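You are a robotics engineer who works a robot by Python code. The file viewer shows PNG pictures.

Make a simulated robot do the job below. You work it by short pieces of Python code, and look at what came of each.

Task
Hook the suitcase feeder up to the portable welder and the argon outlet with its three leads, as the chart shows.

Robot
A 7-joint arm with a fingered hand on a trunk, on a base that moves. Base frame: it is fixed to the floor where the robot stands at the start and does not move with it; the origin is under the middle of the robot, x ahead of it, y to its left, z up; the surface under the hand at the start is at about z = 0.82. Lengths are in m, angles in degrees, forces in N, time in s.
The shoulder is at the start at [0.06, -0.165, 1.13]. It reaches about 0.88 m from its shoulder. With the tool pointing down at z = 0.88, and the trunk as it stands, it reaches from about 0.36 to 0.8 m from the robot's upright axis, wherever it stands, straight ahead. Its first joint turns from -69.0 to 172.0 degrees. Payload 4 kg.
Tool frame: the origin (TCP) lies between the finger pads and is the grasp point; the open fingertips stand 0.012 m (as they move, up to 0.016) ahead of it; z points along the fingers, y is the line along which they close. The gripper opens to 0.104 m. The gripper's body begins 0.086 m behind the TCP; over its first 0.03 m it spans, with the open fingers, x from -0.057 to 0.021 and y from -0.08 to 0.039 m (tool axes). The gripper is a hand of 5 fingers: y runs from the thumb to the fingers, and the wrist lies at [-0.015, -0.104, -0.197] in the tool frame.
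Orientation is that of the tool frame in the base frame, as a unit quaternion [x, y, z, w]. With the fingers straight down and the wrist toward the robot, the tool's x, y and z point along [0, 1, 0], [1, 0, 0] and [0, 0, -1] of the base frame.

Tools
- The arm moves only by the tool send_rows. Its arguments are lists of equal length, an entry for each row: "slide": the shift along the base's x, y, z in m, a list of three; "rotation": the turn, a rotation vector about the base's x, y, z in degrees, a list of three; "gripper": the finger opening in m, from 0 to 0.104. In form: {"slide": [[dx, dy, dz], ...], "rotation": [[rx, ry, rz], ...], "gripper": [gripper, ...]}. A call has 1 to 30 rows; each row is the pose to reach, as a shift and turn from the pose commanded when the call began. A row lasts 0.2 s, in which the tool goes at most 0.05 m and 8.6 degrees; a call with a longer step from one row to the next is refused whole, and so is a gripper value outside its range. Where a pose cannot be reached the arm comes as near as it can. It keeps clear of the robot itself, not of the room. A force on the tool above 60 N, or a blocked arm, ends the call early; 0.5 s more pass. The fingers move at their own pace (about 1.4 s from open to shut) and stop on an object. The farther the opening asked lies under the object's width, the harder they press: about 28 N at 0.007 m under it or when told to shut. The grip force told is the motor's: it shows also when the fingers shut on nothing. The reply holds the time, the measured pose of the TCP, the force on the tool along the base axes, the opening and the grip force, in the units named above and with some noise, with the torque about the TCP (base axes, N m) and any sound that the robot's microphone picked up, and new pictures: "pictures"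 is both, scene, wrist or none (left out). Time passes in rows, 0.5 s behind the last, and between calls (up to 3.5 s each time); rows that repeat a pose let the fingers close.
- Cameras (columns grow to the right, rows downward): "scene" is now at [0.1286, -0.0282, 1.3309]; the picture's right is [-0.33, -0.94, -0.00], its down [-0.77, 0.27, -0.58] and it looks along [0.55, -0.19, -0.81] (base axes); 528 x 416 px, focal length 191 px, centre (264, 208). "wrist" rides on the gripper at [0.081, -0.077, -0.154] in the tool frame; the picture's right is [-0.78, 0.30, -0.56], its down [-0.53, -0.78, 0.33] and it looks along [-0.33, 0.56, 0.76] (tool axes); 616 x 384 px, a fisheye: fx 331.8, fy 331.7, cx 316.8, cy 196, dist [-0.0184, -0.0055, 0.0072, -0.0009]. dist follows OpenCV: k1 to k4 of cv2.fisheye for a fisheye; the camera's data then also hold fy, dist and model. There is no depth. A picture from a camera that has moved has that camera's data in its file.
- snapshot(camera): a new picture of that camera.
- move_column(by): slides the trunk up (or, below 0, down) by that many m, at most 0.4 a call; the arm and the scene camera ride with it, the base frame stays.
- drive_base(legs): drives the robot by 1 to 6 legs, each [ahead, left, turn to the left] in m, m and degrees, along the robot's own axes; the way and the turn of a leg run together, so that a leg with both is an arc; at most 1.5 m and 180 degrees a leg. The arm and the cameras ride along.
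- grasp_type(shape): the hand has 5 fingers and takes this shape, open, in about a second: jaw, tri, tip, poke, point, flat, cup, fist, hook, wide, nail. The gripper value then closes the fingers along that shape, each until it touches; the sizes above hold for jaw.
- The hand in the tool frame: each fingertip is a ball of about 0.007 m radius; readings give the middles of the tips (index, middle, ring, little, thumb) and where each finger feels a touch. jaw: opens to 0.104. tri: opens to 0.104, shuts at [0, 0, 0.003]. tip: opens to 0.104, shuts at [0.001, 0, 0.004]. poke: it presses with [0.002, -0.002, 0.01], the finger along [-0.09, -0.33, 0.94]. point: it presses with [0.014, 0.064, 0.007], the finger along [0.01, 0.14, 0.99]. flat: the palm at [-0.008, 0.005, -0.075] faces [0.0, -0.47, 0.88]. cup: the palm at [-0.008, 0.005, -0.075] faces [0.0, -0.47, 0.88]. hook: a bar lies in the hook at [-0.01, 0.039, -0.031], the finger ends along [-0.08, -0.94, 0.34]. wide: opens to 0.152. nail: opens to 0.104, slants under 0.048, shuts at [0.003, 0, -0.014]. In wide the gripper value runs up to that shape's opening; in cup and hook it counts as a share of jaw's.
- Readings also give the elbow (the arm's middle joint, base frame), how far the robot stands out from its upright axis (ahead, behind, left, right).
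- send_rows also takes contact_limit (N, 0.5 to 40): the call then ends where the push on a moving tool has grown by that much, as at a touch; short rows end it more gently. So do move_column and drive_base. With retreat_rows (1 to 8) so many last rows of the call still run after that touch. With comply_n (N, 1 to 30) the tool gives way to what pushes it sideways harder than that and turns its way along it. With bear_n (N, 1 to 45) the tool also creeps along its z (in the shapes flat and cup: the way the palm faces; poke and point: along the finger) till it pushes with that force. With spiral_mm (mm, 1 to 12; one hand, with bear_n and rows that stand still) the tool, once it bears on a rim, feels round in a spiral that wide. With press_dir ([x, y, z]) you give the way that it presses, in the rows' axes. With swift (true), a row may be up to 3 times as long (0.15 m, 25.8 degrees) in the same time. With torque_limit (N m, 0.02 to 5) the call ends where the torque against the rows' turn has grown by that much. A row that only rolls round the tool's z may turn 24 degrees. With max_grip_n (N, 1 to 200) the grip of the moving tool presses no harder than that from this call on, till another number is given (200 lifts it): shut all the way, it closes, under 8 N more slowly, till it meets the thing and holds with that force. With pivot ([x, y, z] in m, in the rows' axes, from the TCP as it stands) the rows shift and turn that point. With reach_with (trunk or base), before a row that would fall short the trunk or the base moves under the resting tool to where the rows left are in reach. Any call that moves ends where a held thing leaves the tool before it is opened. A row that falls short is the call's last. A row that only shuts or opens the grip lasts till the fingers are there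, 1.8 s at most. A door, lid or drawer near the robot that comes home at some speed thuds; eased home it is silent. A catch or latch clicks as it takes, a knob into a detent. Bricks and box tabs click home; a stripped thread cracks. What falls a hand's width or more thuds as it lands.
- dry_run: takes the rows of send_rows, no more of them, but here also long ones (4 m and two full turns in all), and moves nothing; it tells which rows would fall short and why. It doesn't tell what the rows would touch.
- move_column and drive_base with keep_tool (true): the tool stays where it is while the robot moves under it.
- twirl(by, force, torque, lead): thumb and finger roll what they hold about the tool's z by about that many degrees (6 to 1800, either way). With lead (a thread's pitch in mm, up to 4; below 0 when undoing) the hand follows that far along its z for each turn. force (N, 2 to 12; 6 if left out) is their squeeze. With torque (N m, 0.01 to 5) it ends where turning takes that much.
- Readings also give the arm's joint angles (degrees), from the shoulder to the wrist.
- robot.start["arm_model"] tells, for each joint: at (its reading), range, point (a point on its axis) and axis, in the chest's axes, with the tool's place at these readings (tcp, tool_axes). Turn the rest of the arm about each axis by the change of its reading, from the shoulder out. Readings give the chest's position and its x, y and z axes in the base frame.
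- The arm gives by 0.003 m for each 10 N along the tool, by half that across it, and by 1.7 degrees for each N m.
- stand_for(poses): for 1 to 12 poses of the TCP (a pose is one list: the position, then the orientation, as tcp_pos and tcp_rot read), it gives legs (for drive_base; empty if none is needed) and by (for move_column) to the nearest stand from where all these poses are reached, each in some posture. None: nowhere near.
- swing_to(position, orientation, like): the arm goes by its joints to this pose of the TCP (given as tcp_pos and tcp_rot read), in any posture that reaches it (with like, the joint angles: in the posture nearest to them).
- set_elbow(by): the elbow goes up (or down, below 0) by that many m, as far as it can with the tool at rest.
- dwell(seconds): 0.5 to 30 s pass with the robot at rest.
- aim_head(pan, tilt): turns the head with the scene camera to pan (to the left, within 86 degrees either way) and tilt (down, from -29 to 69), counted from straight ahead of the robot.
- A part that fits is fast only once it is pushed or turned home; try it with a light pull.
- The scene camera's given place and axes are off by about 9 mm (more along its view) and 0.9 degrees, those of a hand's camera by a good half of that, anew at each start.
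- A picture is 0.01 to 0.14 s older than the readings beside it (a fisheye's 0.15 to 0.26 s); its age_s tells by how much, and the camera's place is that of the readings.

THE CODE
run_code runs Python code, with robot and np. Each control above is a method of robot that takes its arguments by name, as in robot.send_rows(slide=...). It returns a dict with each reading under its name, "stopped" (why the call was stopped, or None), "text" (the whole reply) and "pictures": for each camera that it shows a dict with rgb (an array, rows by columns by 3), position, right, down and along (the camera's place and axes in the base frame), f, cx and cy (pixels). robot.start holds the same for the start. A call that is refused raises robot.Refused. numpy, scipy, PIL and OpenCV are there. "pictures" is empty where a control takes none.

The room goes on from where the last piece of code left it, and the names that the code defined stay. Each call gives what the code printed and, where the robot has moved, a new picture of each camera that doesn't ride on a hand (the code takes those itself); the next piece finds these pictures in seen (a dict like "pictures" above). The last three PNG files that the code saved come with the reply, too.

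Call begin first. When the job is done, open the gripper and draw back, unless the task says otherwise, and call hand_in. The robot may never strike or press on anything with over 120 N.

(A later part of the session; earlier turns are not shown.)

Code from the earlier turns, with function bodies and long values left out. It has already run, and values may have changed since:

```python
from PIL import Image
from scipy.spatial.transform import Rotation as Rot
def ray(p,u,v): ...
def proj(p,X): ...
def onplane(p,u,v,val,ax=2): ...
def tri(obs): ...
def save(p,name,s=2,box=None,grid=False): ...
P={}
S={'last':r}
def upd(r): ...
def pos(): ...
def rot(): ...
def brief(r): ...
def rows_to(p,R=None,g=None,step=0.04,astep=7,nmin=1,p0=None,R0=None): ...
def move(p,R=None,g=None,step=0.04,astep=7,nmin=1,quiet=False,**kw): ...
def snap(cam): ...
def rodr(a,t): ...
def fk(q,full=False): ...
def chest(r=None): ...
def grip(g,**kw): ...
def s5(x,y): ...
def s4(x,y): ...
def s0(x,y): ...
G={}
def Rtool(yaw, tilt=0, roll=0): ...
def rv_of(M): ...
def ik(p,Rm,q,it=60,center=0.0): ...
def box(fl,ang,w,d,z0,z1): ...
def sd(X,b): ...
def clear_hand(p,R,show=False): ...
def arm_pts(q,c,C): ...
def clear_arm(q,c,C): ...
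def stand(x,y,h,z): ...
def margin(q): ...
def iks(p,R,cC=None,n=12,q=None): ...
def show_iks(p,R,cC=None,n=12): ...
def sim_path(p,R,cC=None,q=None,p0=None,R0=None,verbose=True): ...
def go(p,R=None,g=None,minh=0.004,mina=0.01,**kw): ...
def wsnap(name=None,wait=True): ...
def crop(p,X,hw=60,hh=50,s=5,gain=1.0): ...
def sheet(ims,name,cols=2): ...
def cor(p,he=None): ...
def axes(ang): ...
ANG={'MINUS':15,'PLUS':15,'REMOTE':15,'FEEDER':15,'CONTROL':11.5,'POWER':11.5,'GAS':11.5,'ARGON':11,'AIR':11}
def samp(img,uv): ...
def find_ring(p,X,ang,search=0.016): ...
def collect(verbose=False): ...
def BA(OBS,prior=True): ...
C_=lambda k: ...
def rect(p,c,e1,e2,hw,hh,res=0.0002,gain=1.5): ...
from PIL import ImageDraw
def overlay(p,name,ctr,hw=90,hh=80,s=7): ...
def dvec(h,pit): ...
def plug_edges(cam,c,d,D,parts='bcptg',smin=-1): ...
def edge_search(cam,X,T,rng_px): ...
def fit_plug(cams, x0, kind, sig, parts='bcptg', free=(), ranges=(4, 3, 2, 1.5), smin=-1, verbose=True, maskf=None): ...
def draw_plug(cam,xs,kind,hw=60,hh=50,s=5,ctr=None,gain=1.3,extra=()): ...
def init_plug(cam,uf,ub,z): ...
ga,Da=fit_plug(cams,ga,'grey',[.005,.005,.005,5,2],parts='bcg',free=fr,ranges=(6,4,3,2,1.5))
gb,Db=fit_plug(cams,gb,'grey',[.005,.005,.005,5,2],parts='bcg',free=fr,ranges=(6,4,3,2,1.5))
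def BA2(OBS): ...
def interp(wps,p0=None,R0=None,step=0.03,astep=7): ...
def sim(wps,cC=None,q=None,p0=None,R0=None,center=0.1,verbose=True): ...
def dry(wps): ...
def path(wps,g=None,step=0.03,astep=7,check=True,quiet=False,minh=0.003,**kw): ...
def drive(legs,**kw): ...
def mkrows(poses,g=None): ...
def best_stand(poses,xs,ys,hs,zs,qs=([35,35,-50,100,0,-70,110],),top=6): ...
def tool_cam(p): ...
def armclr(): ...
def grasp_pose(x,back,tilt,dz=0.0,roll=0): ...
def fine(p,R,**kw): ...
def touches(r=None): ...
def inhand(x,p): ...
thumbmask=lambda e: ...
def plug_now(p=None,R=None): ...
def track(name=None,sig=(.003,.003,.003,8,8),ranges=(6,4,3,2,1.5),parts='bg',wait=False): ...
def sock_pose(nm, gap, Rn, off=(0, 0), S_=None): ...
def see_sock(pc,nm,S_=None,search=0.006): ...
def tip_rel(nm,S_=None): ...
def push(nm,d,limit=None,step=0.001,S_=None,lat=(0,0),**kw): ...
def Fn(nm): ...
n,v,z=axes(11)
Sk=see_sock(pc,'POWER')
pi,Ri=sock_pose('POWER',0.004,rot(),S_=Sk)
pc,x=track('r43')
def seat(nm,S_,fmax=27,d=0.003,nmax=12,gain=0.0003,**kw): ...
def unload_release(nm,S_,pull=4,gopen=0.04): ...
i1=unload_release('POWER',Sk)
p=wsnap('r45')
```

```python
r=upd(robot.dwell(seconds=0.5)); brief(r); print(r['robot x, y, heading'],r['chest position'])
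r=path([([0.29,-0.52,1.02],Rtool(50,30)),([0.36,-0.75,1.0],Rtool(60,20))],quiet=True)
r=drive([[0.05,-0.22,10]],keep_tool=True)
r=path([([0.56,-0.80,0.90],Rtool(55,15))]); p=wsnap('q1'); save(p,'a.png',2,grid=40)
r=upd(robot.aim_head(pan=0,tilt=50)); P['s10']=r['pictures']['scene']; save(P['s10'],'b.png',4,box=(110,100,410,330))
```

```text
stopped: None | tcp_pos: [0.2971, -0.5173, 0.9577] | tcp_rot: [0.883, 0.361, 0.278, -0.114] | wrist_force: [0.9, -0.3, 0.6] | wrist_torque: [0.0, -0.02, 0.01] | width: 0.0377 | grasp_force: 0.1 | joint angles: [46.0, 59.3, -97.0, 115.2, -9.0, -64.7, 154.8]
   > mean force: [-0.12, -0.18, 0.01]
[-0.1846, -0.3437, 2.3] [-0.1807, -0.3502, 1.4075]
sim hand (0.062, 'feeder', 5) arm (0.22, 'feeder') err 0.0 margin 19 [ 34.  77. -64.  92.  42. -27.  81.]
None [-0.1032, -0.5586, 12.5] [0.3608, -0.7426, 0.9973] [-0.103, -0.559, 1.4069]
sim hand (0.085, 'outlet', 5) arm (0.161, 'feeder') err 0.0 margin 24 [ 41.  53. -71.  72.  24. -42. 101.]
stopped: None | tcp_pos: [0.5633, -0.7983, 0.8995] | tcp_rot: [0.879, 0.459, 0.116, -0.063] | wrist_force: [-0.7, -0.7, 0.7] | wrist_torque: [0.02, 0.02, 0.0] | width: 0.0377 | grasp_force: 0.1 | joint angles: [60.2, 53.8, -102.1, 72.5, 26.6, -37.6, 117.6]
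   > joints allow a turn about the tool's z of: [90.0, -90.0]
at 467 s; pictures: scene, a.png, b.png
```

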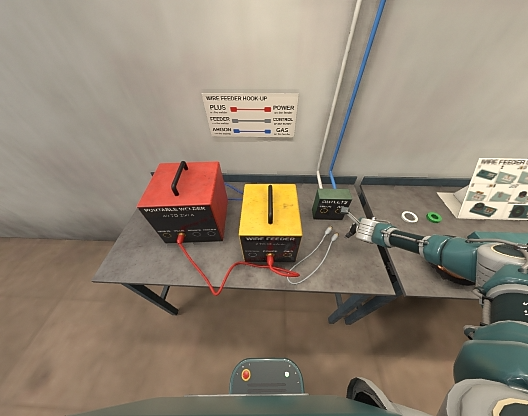

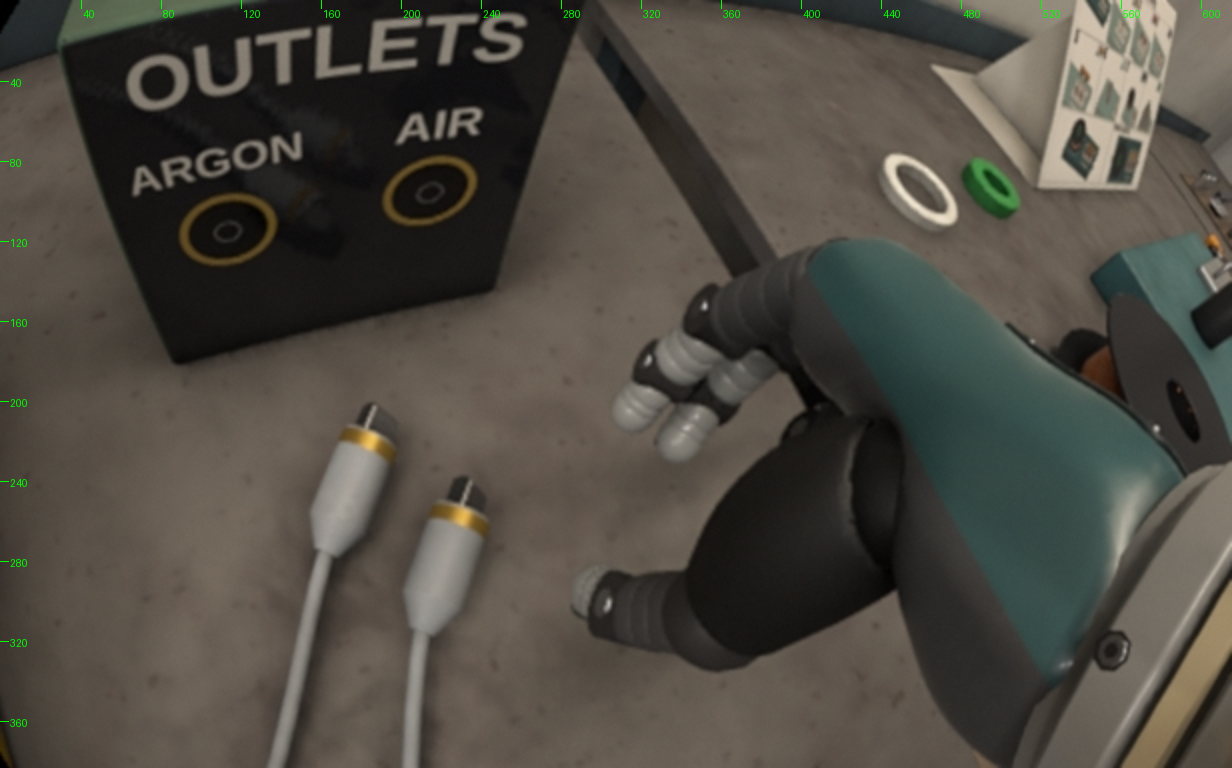

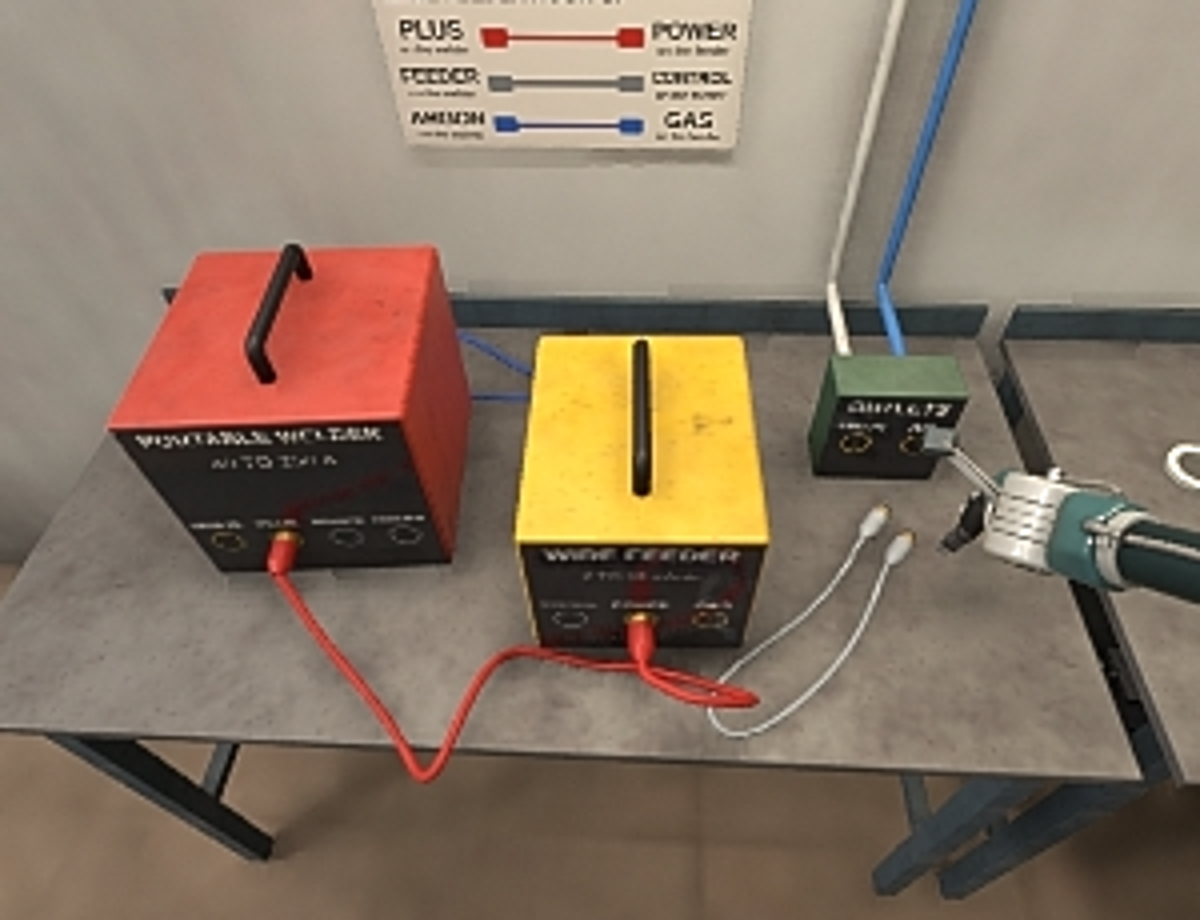

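```python
r=path([([0.45,-0.76,0.98],Rtool(70,10)),([0.32,-0.68,0.95],Rtool(100,10))],quiet=True); p=wsnap('q2'); save(p,'a.png',2,grid=40)
r=path([([0.27,-0.58,0.95],Rtool(85,30,-15))],quiet=True); p=wsnap('q3'); save(p,'b.png',2,grid=40); brief(S['last'])
```

```text
sim hand (0.087, 'feeder', 5) arm (0.162, 'feeder') err 0.0 margin 22 [ 29.  73. -78. 122.   5. -43.  91.]
sim hand (0.077, 'feeder', 5) arm (0.222, 'feeder') err 0.0 margin 19 [ 15.  59. -82. 123. -43. -59. 133.]
stopped: None | tcp_pos: [0.2684, -0.5803, 0.9482] | tcp_rot: [0.683, 0.672, 0.274, -0.083] | wrist_force: [0.0, 0.3, -1.0] | wrist_torque: [0.02, 0.0, -0.02] | width: 0.0375 | grasp_force: 0.1 | joint angles: [34.4, 58.3, -104.9, 123.3, -42.0, -65.8, 142.2]
   > mean force: [0.17, 0.07, 0.31]
at 473 s; pictures: scene, a.png, b.png
```

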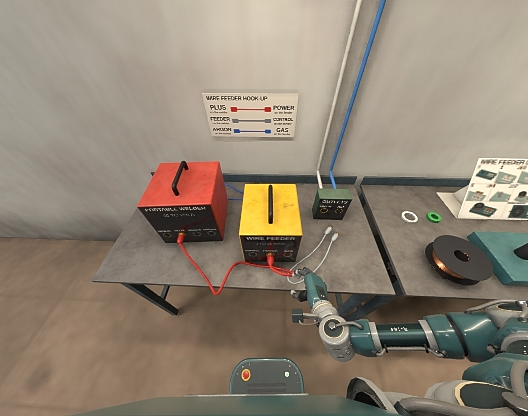

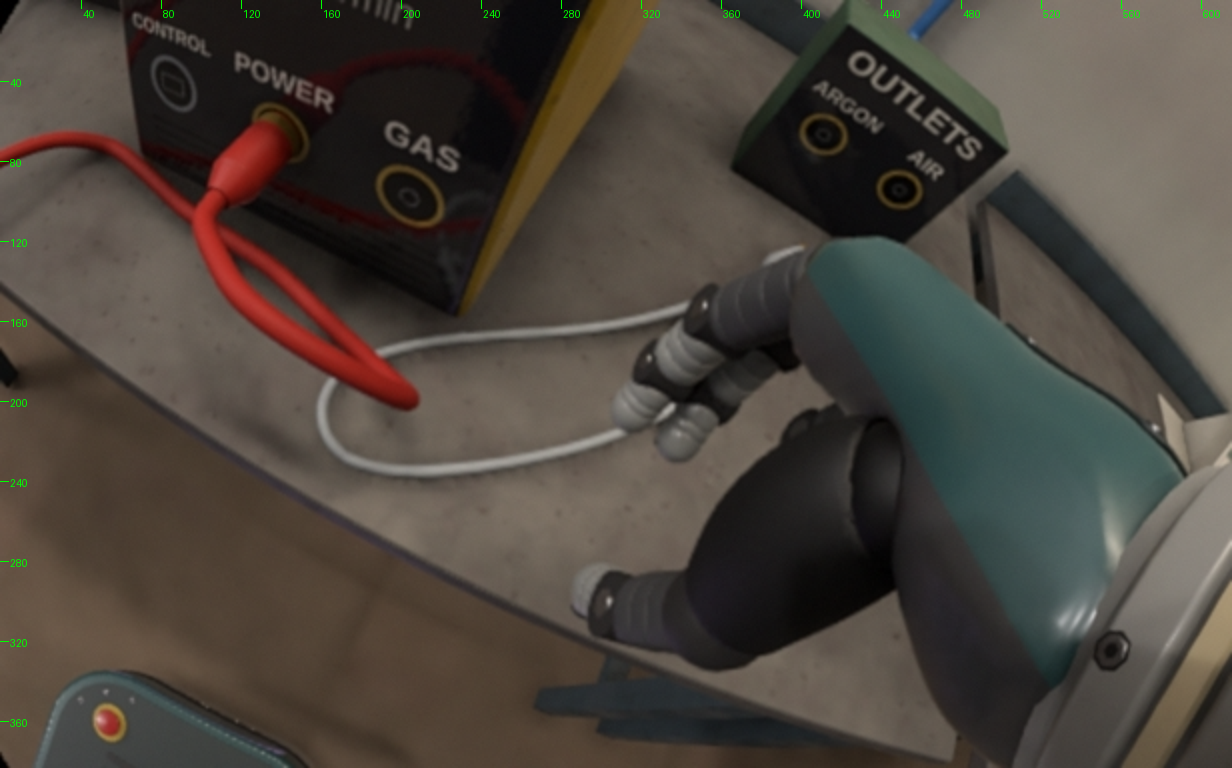

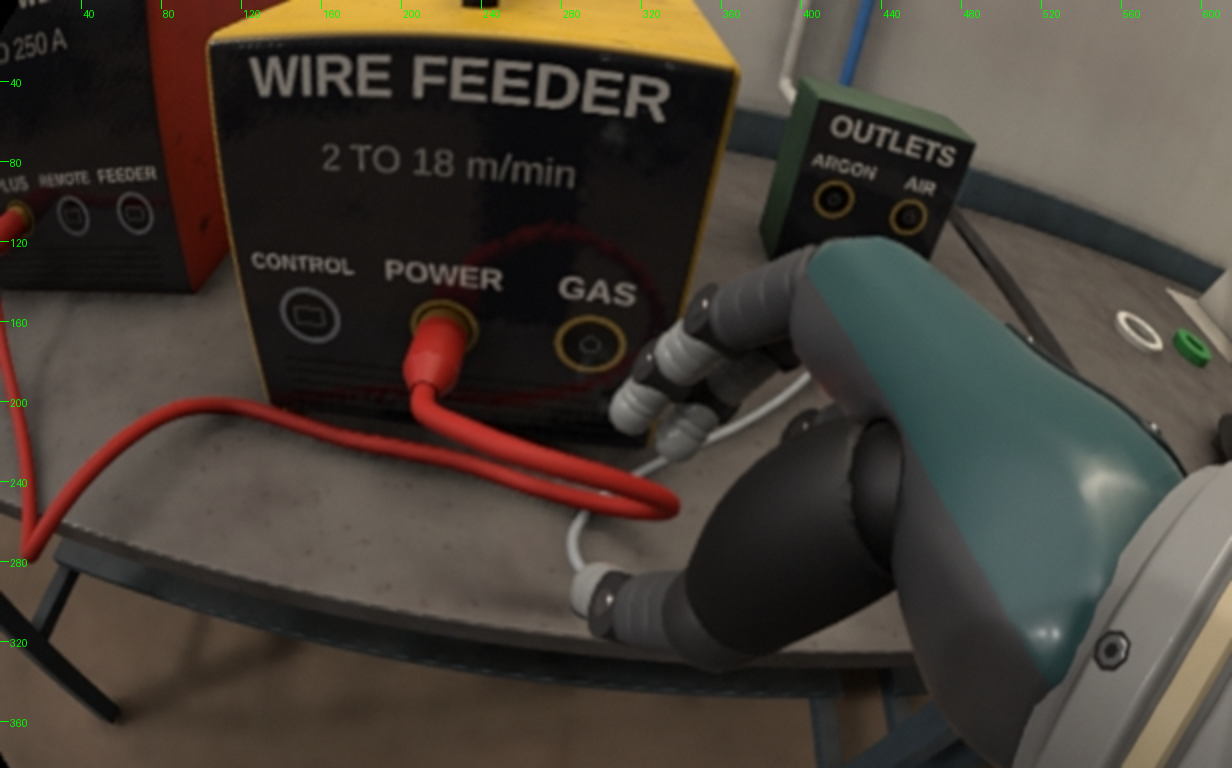

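```python
def tri_curve(c1,pts1,c2,pts2):
    pts2=np.array(pts2,float); dense=np.vstack([np.linspace(pts2[i],pts2[i+1],12) for i in range(len(pts2)-1)]); out=[]
    for u in pts1:
        best=min(((tri([(c1,*u),(c2,*w)])) for w in dense),key=lambda t:t[1][0]); out.append(best[0]); print(u,best[0].round(3),best[1][0])
    return np.array(out)
up=tri_curve(C_('q2'),[(104,100),(104,122),(116,147),(140,167),(170,187),(195,199),(205,199)],C_('q3'),[(212,195),(214,207),(240,219),(275,229),(310,240),(332,249),(336,255)])
lo=tri_curve(C_('q2'),[(180,178),(150,148),(120,124),(80,95),(55,72),(30,69)],C_('q3'),[(336,255),(320,256),(290,250),(250,238),(210,226),(170,218),(135,206),(105,202),(80,208)])
```

```text
(104, 100) [ 0.335 -0.485  0.901] 0.0001
(104, 122) [ 0.319 -0.504  0.904] 0.0003
(116, 147) [ 0.306 -0.535  0.916] 0.0
(140, 167) [ 0.307 -0.559  0.913] 0.0004
(170, 187) [ 0.314 -0.581  0.902] 0.0003
(195, 199) [ 0.328 -0.595  0.878] 0.0001
(205, 199) [ 0.341 -0.598  0.86 ] 0.0
(180, 178) [ 0.352 -0.563  0.838] 0.0003
(150, 148) [ 0.362 -0.514  0.828] 0.0003
(120, 124) [ 0.36  -0.471  0.831] 0.0002
(80, 95) [ 0.352 -0.41   0.837] 0.0007
(55, 72) [ 0.36  -0.334  0.82 ] 0.0002
(30, 69) [ 0.336 -0.311  0.83 ] 0.0002
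at 473 s; pictures: none, as the robot has not moved
```

```python
r=drive([[-0.1,0.08,0]],keep_tool=True); r=grip(0.032)
Rg=Rtool(100,8); tp=np.array([0.308,-0.558,0.9125])+[0,0,0.001]
r=path([(tp+[0,0,0.04],Rg)],quiet=True); r=move(tp,Rg,step=0.005,contact_limit=3,quiet=True)
r=grip(0.0,max_grip_n=10); brief(r); p=wsnap('q4',wait=False); i1=p['rgb']
root=np.array([0.335,-0.485,0.9]); d0=tp-root; W=[]
for a,dz in [(-20,0.008),(-40,0.008),(-60,-0.005),(-80,-0.025)]:
    Rz=Rot.from_euler('z',a,degrees=True); W.append((root+Rz.apply(d0)+[0,0,dz],Rz*Rg))
r=path(W,step=0.008,astep=5,contact_limit=6); p=wsnap('q5',wait=False); sheet([i1,p['rgb']],'a.png')
r=upd(robot.aim_head(pan=0,tilt=50)); save(r['pictures']['scene'],'b.png',4,box=(130,100,430,330))
```

```text
None [-0.2189, -0.4988, 12.5] [0.2711, -0.5832, 0.9487] [-0.2156, -0.5057, 1.4079]
sim hand (0.039, 'feeder', 5) arm (0.171, 'feeder') err 0.0 margin 33 [ 52.  56. -90. 107.  20. -47.  84.]
stopped: None | tcp_pos: [0.3091, -0.558, 0.9137] | tcp_rot: [0.643, 0.762, 0.045, -0.054] | wrist_force: [1.0, -0.3, -0.2] | wrist_torque: [0.03, 0.03, -0.01] | width: 0.0001 | grasp_force: 10.0 | joint angles: [64.1, 51.8, -111.7, 101.2, 12.0, -41.3, 102.0]
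   > mean force: [0.23, 0.08, 0.03]
   > joints allow a turn about the tool's z of: [140.0, -340.0]
sim hand (0.045, 'feeder', 5) arm (0.134, 'feeder') err 0.0 margin 7 [  21.    9.  -49.   83.  -13. -108.  126.]
stopped: None | tcp_pos: [0.2539, -0.4717, 0.8892] | tcp_rot: [0.982, 0.176, 0.067, -0.01] | wrist_force: [0.3, 0.4, -0.4] | wrist_torque: [0.0, 0.01, -0.01] | width: 0.0001 | grasp_force: 10.3 | joint angles: [47.0, 19.2, -89.8, 84.8, 27.5, -104.7, 156.6]
   > joints allow a turn about the tool's z of: [40.0, -360.0]
at 491 s; pictures: scene, a.png, b.png
```

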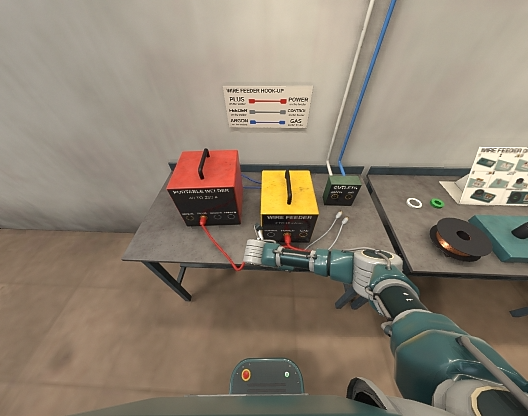

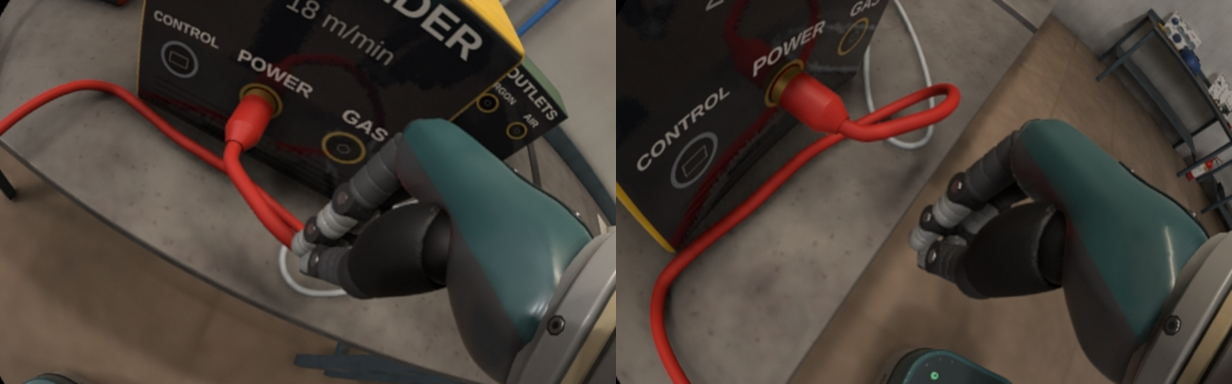

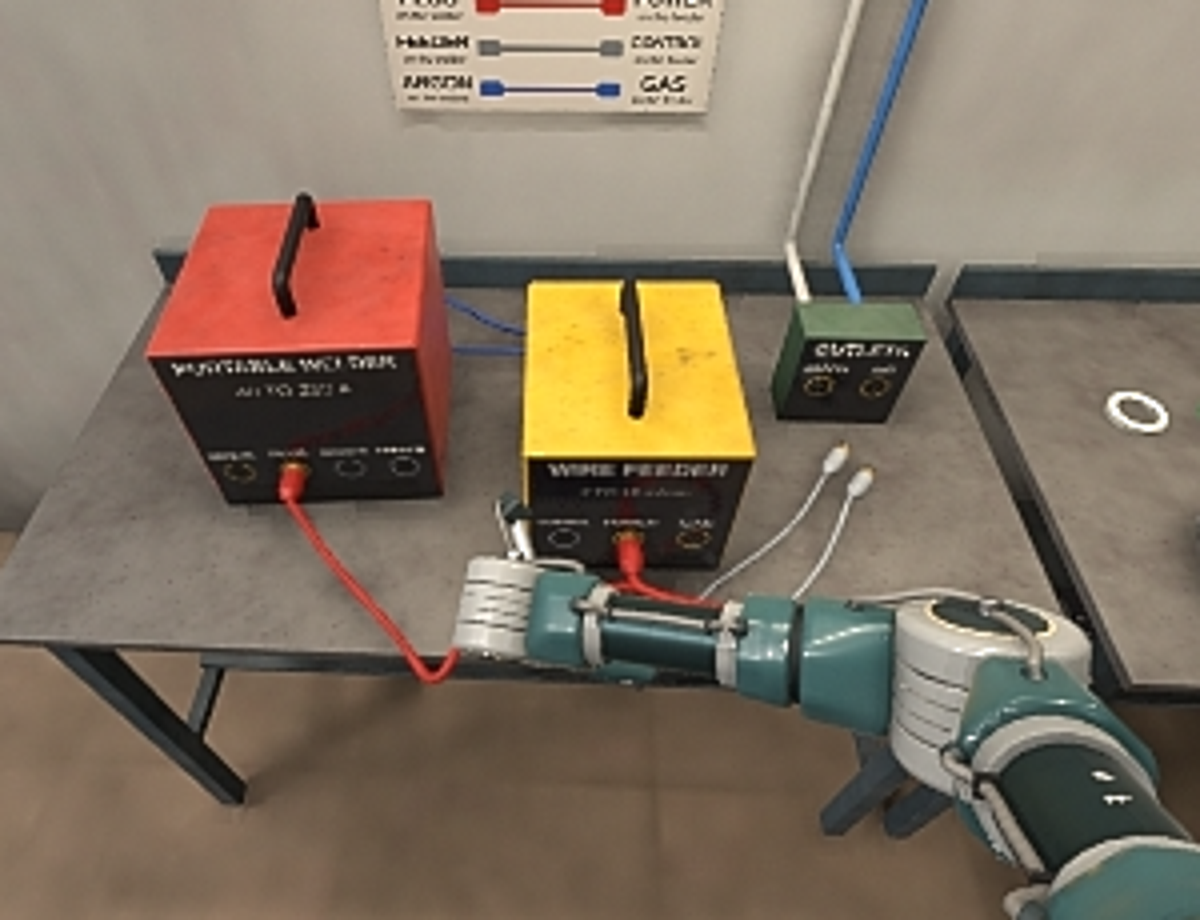

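```python
r=grip(0.032); p=wsnap('q5'); save(p,'a.png',2,grid=40)
up=tri_curve(C_('q5'),[(228,127),(245,134),(270,130),(295,122),(320,112),(337,100),(335,89)],C_('q3'),[(212,195),(214,207),(240,219),(275,229),(310,240),(332,249),(336,255),(320,256)])
up=tri_curve(C_('q5'),[(228,127),(245,134),(270,130),(295,122),(320,112),(337,100),(335,89)],C_('q2'),[(106,98),(104,110),(104,122),(116,147),(140,167),(170,187),(195,199),(205,199),(198,190)])
```

```text
(228, 127) [ 0.353 -0.503  0.862] 0.0
(245, 134) [ 0.331 -0.488  0.893] 0.0
(270, 130) [ 0.321 -0.493  0.906] 0.0001
(295, 122) [ 0.312 -0.497  0.922] 0.0001
(320, 112) [ 0.312 -0.529  0.909] 0.0002
(337, 100) [ 0.319 -0.584  0.881] 0.0001
(335, 89) [ 0.326 -0.585  0.887] 0.0
(228, 127) [ 0.34  -0.481  0.896] 0.0001
(245, 134) [ 0.331 -0.488  0.893] 0.0001
(270, 130) [ 0.323 -0.499  0.899] 0.0001
(295, 122) [ 0.316 -0.511  0.906] 0.0
(320, 112) [ 0.31  -0.523  0.915] 0.0
(337, 100) [ 0.307 -0.524  0.93 ] 0.0001
(335, 89) [ 0.311 -0.52   0.938] 0.0
at 495 s; pictures: scene, a.png
```

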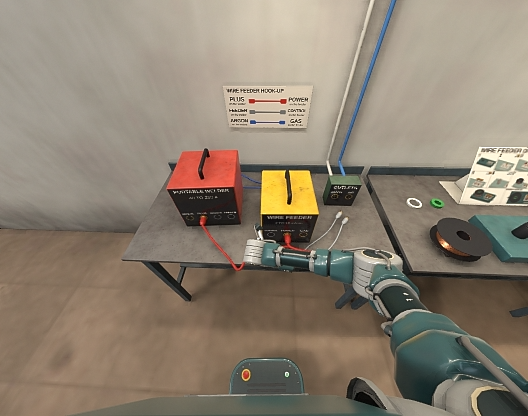

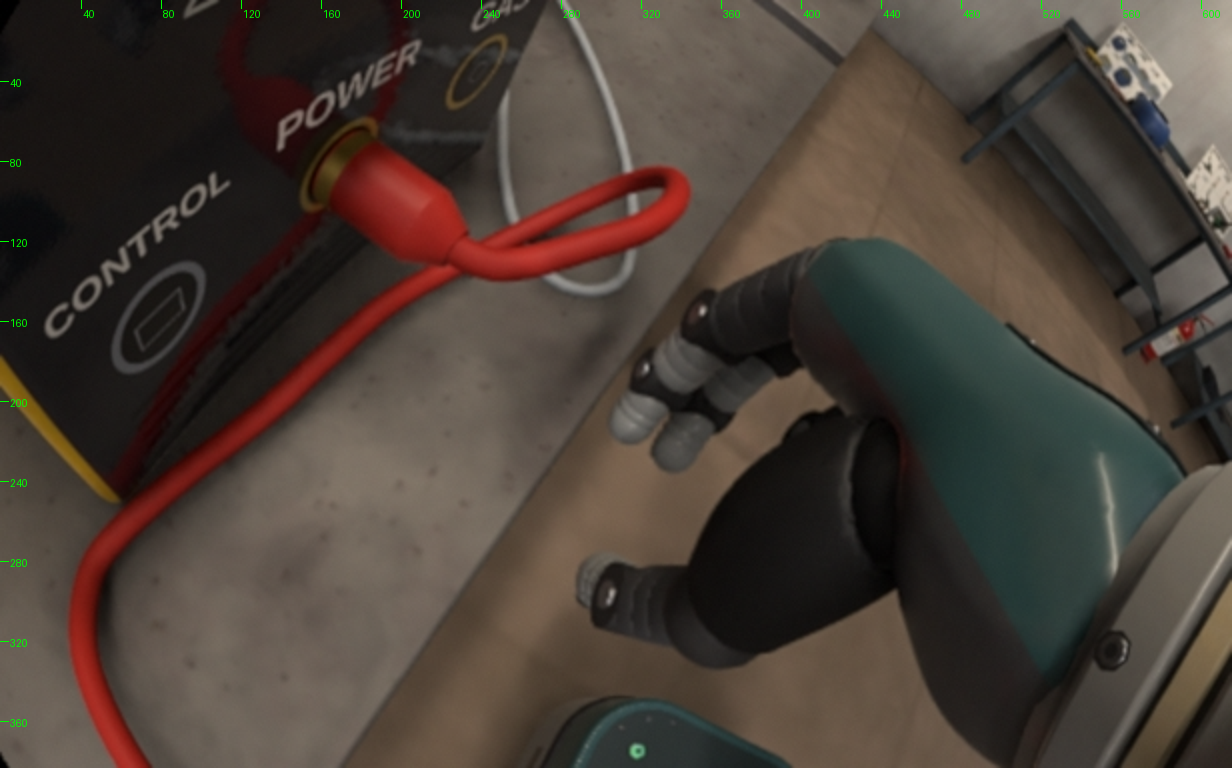

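```python
r=grip(0.04)
tp=np.array([0.315,-0.55,0.888])
r=path([([0.25,-0.50,0.95],Rtool(60,8)),(tp+[0,0,0.06],Rg)],quiet=True); p0_=wsnap('q6'); r=move(tp,Rg,step=0.005,contact_limit=3,quiet=True); p1_=wsnap('q7',wait=False)
r=grip(0.0,max_grip_n=8); brief(r); p=wsnap('q8',wait=False); sheet([crop(cor(q),tp,110,80,3) for q in (p0_,p1_,p)],'a.png',2)
```

```text
sim hand (0.031, 'feeder', 5) arm (0.152, 'feeder') err 0.0 margin 10 [ 40.  54. -74. 105.  21. -49.  74.]
stopped: None | tcp_pos: [0.3168, -0.5497, 0.8923] | tcp_rot: [0.639, 0.766, 0.044, -0.056] | wrist_force: [1.9, 2.5, -0.3] | wrist_torque: [-0.06, -0.01, -0.04] | width: 0.0 | grasp_force: 8.2 | joint angles: [60.6, 49.0, -109.1, 96.0, 11.5, -39.1, 101.0]
   > mean force: [-0.02, 0.25, -0.09]
   > joints allow a turn about the tool's z of: [140.0, -340.0]
at 505 s; pictures: scene, a.png
```

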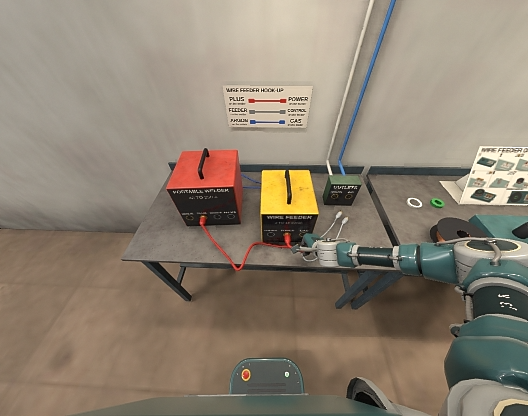

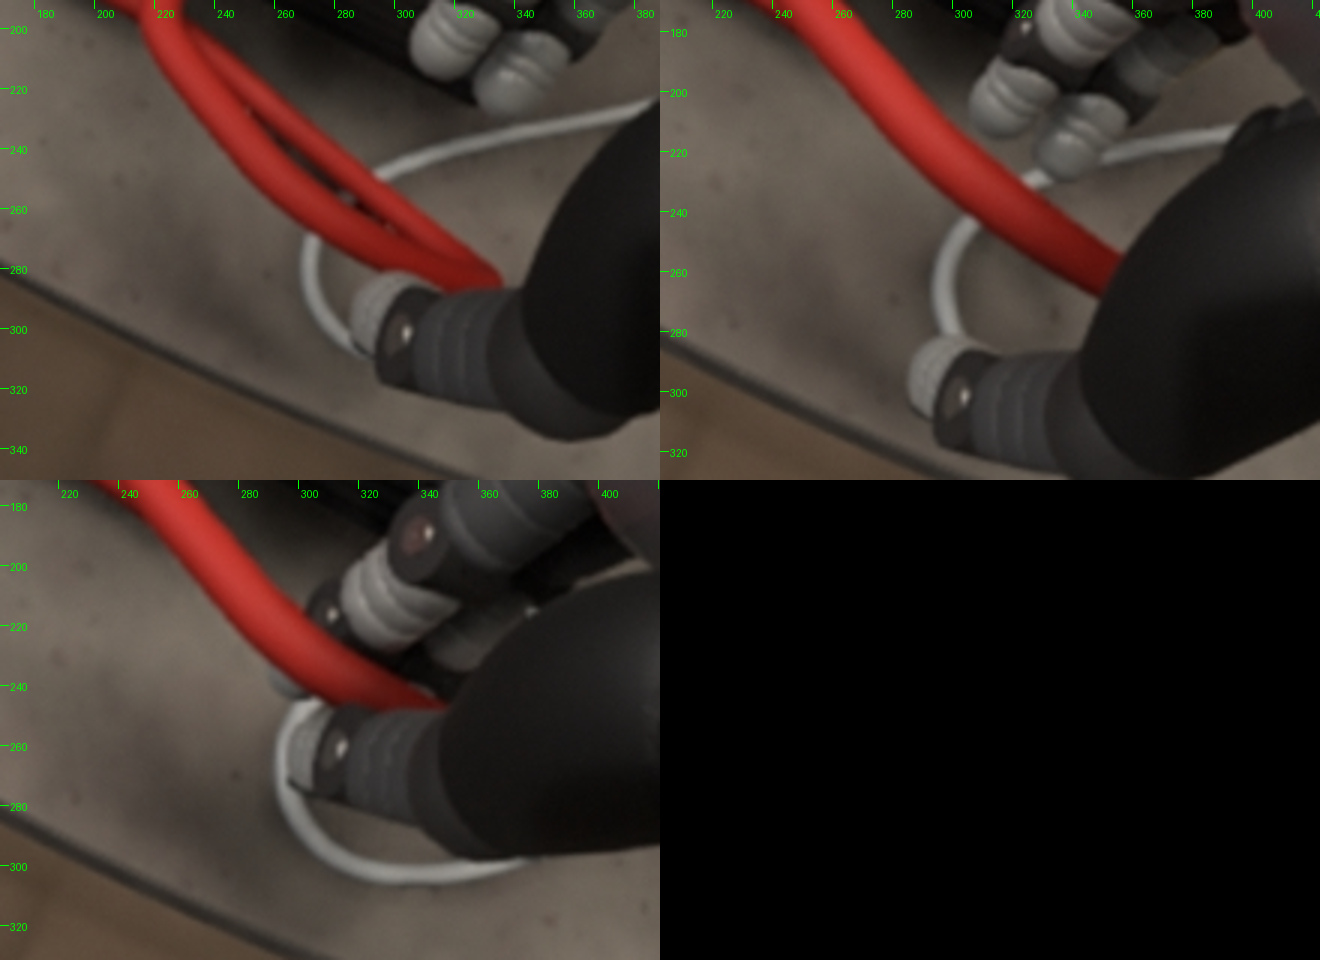

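```python
tp=pos(); d0=tp-root; W=[]
for a,dz,k in [(-20,0.012,1.0),(-45,0.012,1.1),(-70,0.005,1.25),(-88,-0.01,1.45)]:
    Rz=Rot.from_euler('z',a,degrees=True); W.append((root+Rz.apply(d0)*[k,k,1]+[0,0,dz],Rot.from_euler('z',a*0.8,degrees=True)*Rg))
r=path(W,step=0.008,astep=5,contact_limit=5); p=wsnap('q9',wait=False); save(p,'a.png',1.5)
r=upd(robot.aim_head(pan=0,tilt=55)); save(r['pictures']['scene'],'b.png',4,box=(130,100,430,330))
```

```text
sim hand (0.034, 'feeder', 5) arm (0.149, 'feeder') err 0.0 margin 11 [  18.   11.  -52.   88.  -15. -104.  121.]
stopped: stopped in row 7: the force on the tool changed by as much as was asked; the commanded pose now lies on the row's line, as far along as the tool got | tcp_pos: [0.2873, -0.5337, 0.9024] | tcp_rot: [0.794, 0.603, 0.055, -0.044] | wrist_force: [4.0, 1.6, -1.8] | wrist_torque: [-0.05, 0.06, -0.09] | width: 0.0 | grasp_force: 7.7 | joint angles: [55.5, 44.0, -103.5, 103.4, 12.1, -68.1, 120.6]
   > joints allow a turn about the tool's z of: [110.0, -360.0]
   > stopped in row 7: the force on the tool changed by as much as was asked; the commanded pose now lies on the row's line, as far along as the tool got
at 508 s; pictures: scene, a.png, b.png
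```

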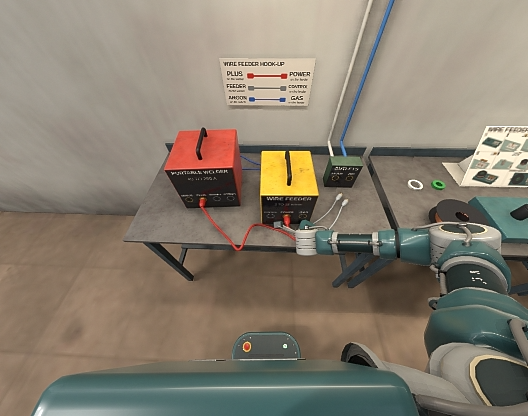

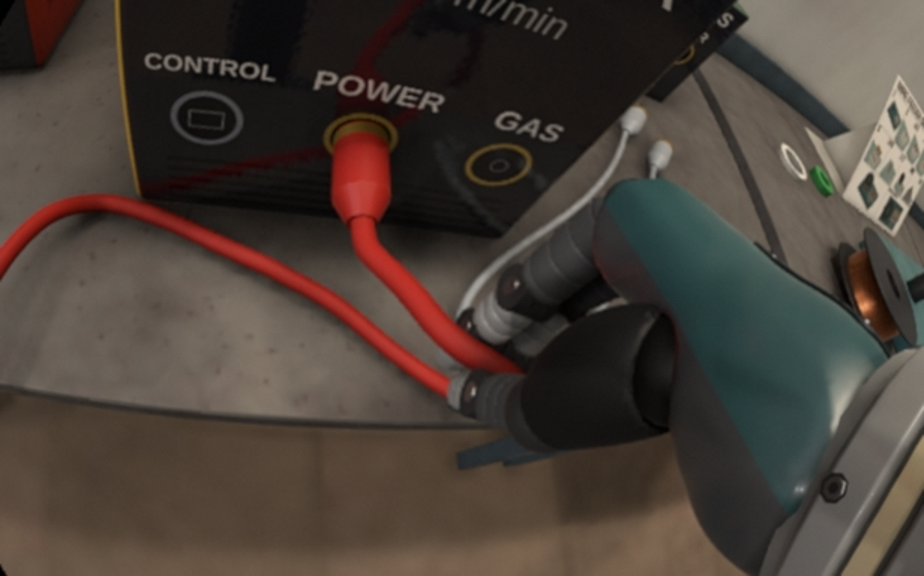

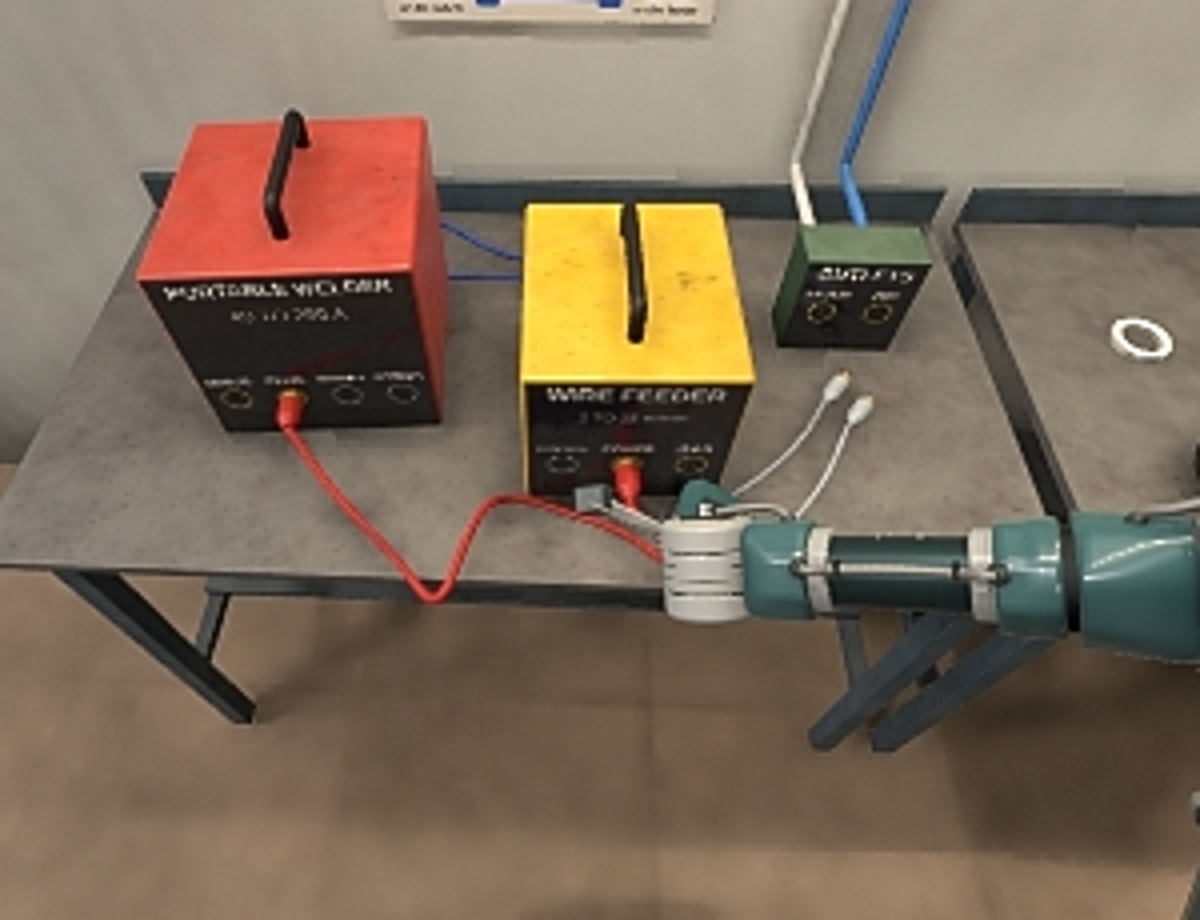

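```python
r=grip(0.007); brief(r)
r=path([([0.275,-0.515,0.898],Rtool(50,8)),([0.267,-0.485,0.893],Rtool(28,12)),([0.268,-0.46,0.888],Rtool(15,15))],step=0.006,astep=5,contact_limit=6); p=wsnap('q9',wait=False); save(p,'a.png',1.5)
```

```text
stopped: None | tcp_pos: [0.2872, -0.5332, 0.9027] | tcp_rot: [0.794, 0.604, 0.054, -0.045] | wrist_force: [0.5, 0.2, 0.3] | wrist_torque: [-0.02, 0.03, 0.0] | width: 0.0071 | grasp_force: 0.0 | joint angles: [55.6, 43.9, -103.4, 103.3, 12.3, -67.9, 120.4]
   > mean force: [1.21, 0.47, -0.84]
   > joints allow a turn about the tool's z of: [110.0, -360.0]
sim hand (0.06, 'feeder', 5) arm (0.137, 'feeder') err 0.0 margin 10 [  18.    6.  -46.   82.  -21. -105.  131.]
stopped: None | tcp_pos: [0.2661, -0.4605, 0.8875] | tcp_rot: [0.984, 0.123, 0.128, -0.015] | wrist_force: [1.2, -1.1, 0.2] | wrist_torque: [0.01, 0.02, -0.05] | width: 0.0059 | grasp_force: 0.0 | joint angles: [43.7, 16.7, -85.9, 82.3, 20.7, -106.0, 162.6]
   > joints allow a turn about the tool's z of: [70.0, -360.0]
at 514 s; pictures: scene, a.png
```

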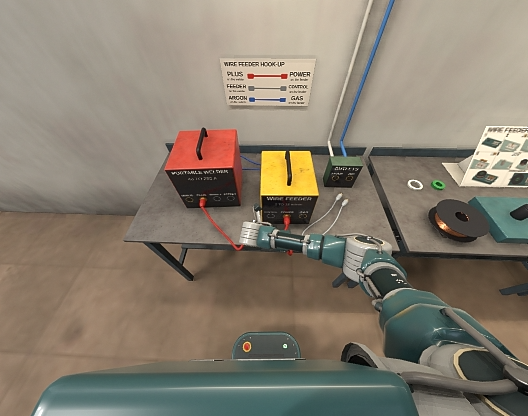

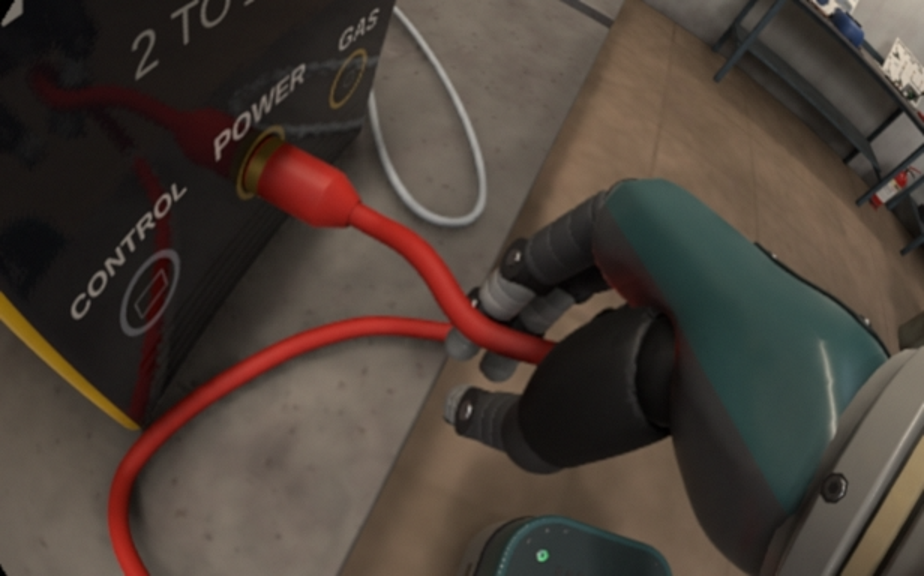

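```python
r=upd(robot.dwell(seconds=3)); r=grip(0.05)
r=move(pos()+[-0.005,-0.008,0.06],Rtool(25,15),step=0.008,contact_limit=4)
r=path([([0.30,-0.62,1.0],Rtool(60,15)),([0.40,-0.74,0.98],Rtool(60,15))],quiet=True)
r=upd(robot.aim_head(pan=0,tilt=50)); save(r['pictures']['scene'],'b.png',4,box=(130,100,430,330))
```

```text
stopped: stopped in row 7: the force on the tool changed by as much as was asked; the commanded pose now lies on the row's line, as far along as the tool got | tcp_pos: [0.2627, -0.4658, 0.9309] | tcp_rot: [0.974, 0.187, 0.129, -0.027] | wrist_force: [0.0, -0.7, -0.3] | wrist_torque: [-0.01, 0.03, 0.02] | width: 0.0501 | grasp_force: 0.0 | joint angles: [46.8, 22.3, -86.9, 94.3, 21.2, -108.5, 158.2]
   > joints allow a turn about the tool's z of: [30.0, -360.0]
   > stopped in row 7: the force on the tool changed by as much as was asked; the commanded pose now lies on the row's line, as far along as the tool got
sim hand (0.075, 'feeder', 5) arm (0.176, 'feeder') err 0.0 margin 9 [ 33.  65. -58.  95.  27. -51.  95.]
at 525 s; pictures: scene, b.png
```

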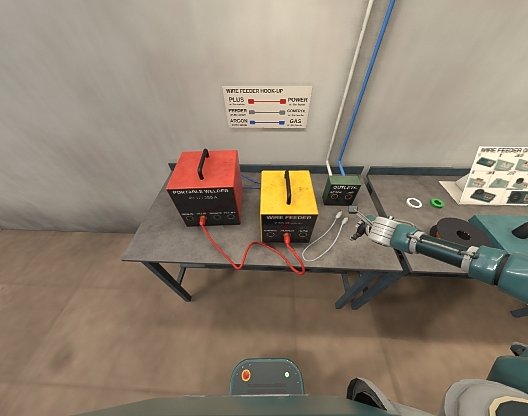

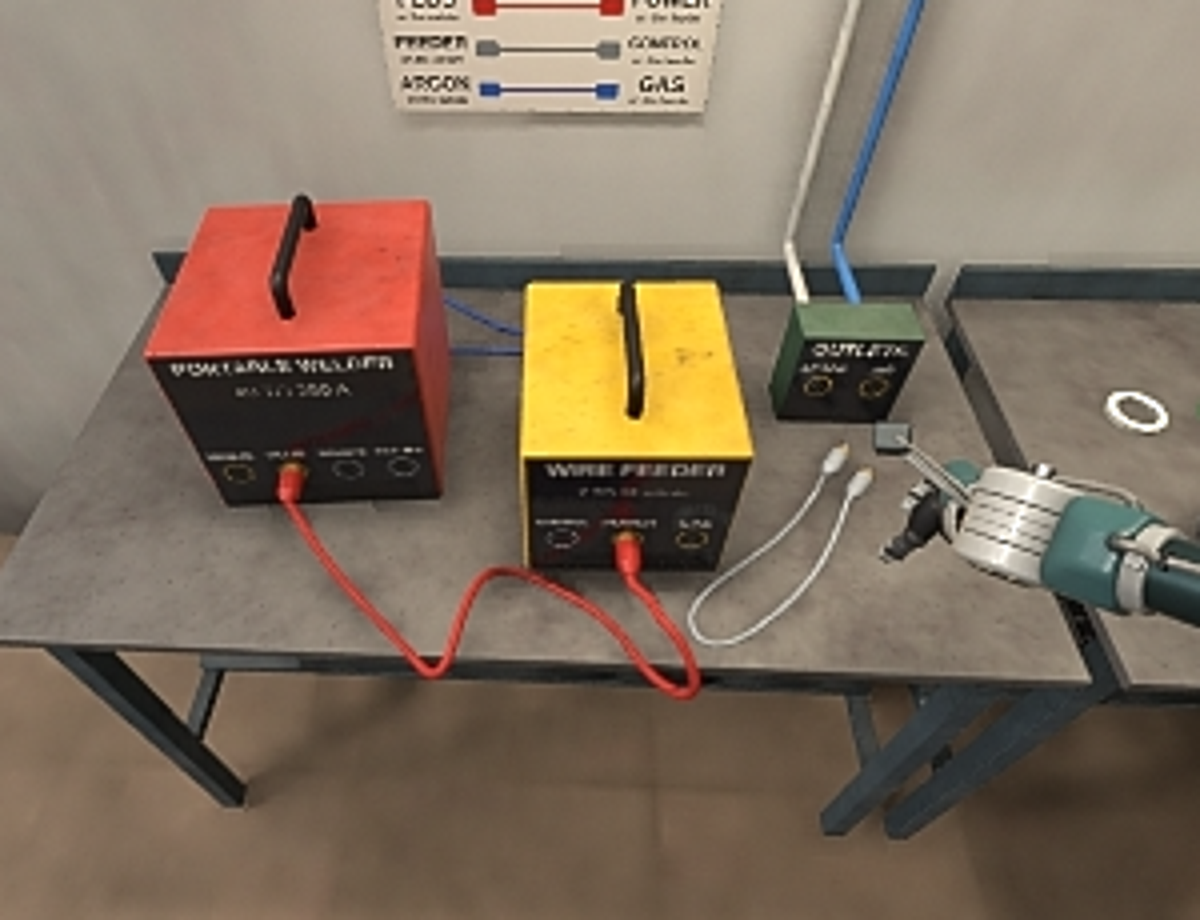

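```python
r=drive([[0.12,0,0]],keep_tool=True); r=grip(0.03)
r=path([([0.585,-0.80,0.875],Rtool(30,10,25))],quiet=True); wsnap('q10')
r=path([([0.57,-0.78,0.875],Rtool(25,5,0))],quiet=True); wsnap('q11')
r=path([([0.575,-0.81,0.885],Rtool(100,-5,0))],quiet=True); wsnap('q12')
cams=[C_(k) for k in ['q1','q10','q11','q12']]
ga,_=fit_plug(cams,np.r_[ga[:2],0.831,ga[3],0],'grey',[.005,.005,.001,5,1],parts='bcg',ranges=(6,4,3,2,1.5))
gb,_=fit_plug(cams,np.r_[gb[:2],0.831,gb[3],0],'grey',[.005,.005,.001,5,1],parts='bcg',ranges=(8,6,4,3,2,1.5))
def pinview(cam,x,res=0.0001,hw=0.016,s0=-0.012,s1=0.018,gain=1.6):
    d=dvec(x[3],x[4]); o=cam['position']-x[:3]; e1=o-(o@d)*d; e1/=np.linalg.norm(e1); right=np.cross(d,e1)
    lf=np.cross([0,0,1],d); lf/=np.linalg.norm(lf); up=np.cross(d,lf); psi=np.degrees(np.arctan2(-e1@lf,e1@up))
    im=rect(cam,x[:3]+(s0+s1)/2*d,right,-d,hw,(s1-s0)/2,res,gain).copy()
    for t in range(-15,16,5): im[:8 if t else 16,int((hw+t/1000)/res)]=(0,255,0)
    im=Image.fromarray(im); ImageDraw.Draw(im).text((5,20),'psi %.0f ax %.0f'%(psi,np.degrees(np.arcsin(o@d/np.linalg.norm(o)))),fill=(0,255,0))
    return np.array(im)
def refit(c,x): return fit_plug([c],x,'grey',[.003,.003,.0003,2,.3],parts='bcg',ranges=(3,2,1.5),verbose=False)[0]
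sheet([pinview(c,refit(c,x)) for x in (ga,gb) for c in cams],'a.png',4)
sheet([draw_plug(c,[ga,gb],'grey',70,70,3) for c in cams],'b.png',4)
```

```text
None [-0.0981, -0.4769, 12.3] [0.4004, -0.7413, 0.9764] [-0.0968, -0.479, 1.406]
sim hand (0.078, 'outlet', 5) arm (0.135, 'outlet') err 0.0 margin 24 [ 53.  39. -70.  26.  74. -49.  66.]
sim hand (0.075, 'outlet', 21) arm (0.081, 'feeder') err 0.0 margin 37 [ 55.  44. -89.  54.  38. -60. 116.]
sim hand (0.06, 'outlet', 5) arm (0.088, 'feeder') err 0.0 margin 47 [ 53.  55. -90.  53.  77. -16.  11.]
grey [  0.6203  -0.7305   0.8322 -29.0154  -1.6247] sd [0.0001 0.0001 0.0002 0.2572 0.5163] {} rms 0.86
grey [  0.5932  -0.7636   0.8316 -30.3255  -1.1482] sd [0.0002 0.0002 0.0003 0.4003 0.7308] {} rms 0.68
at 539 s; pictures: scene, a.png, b.png
```

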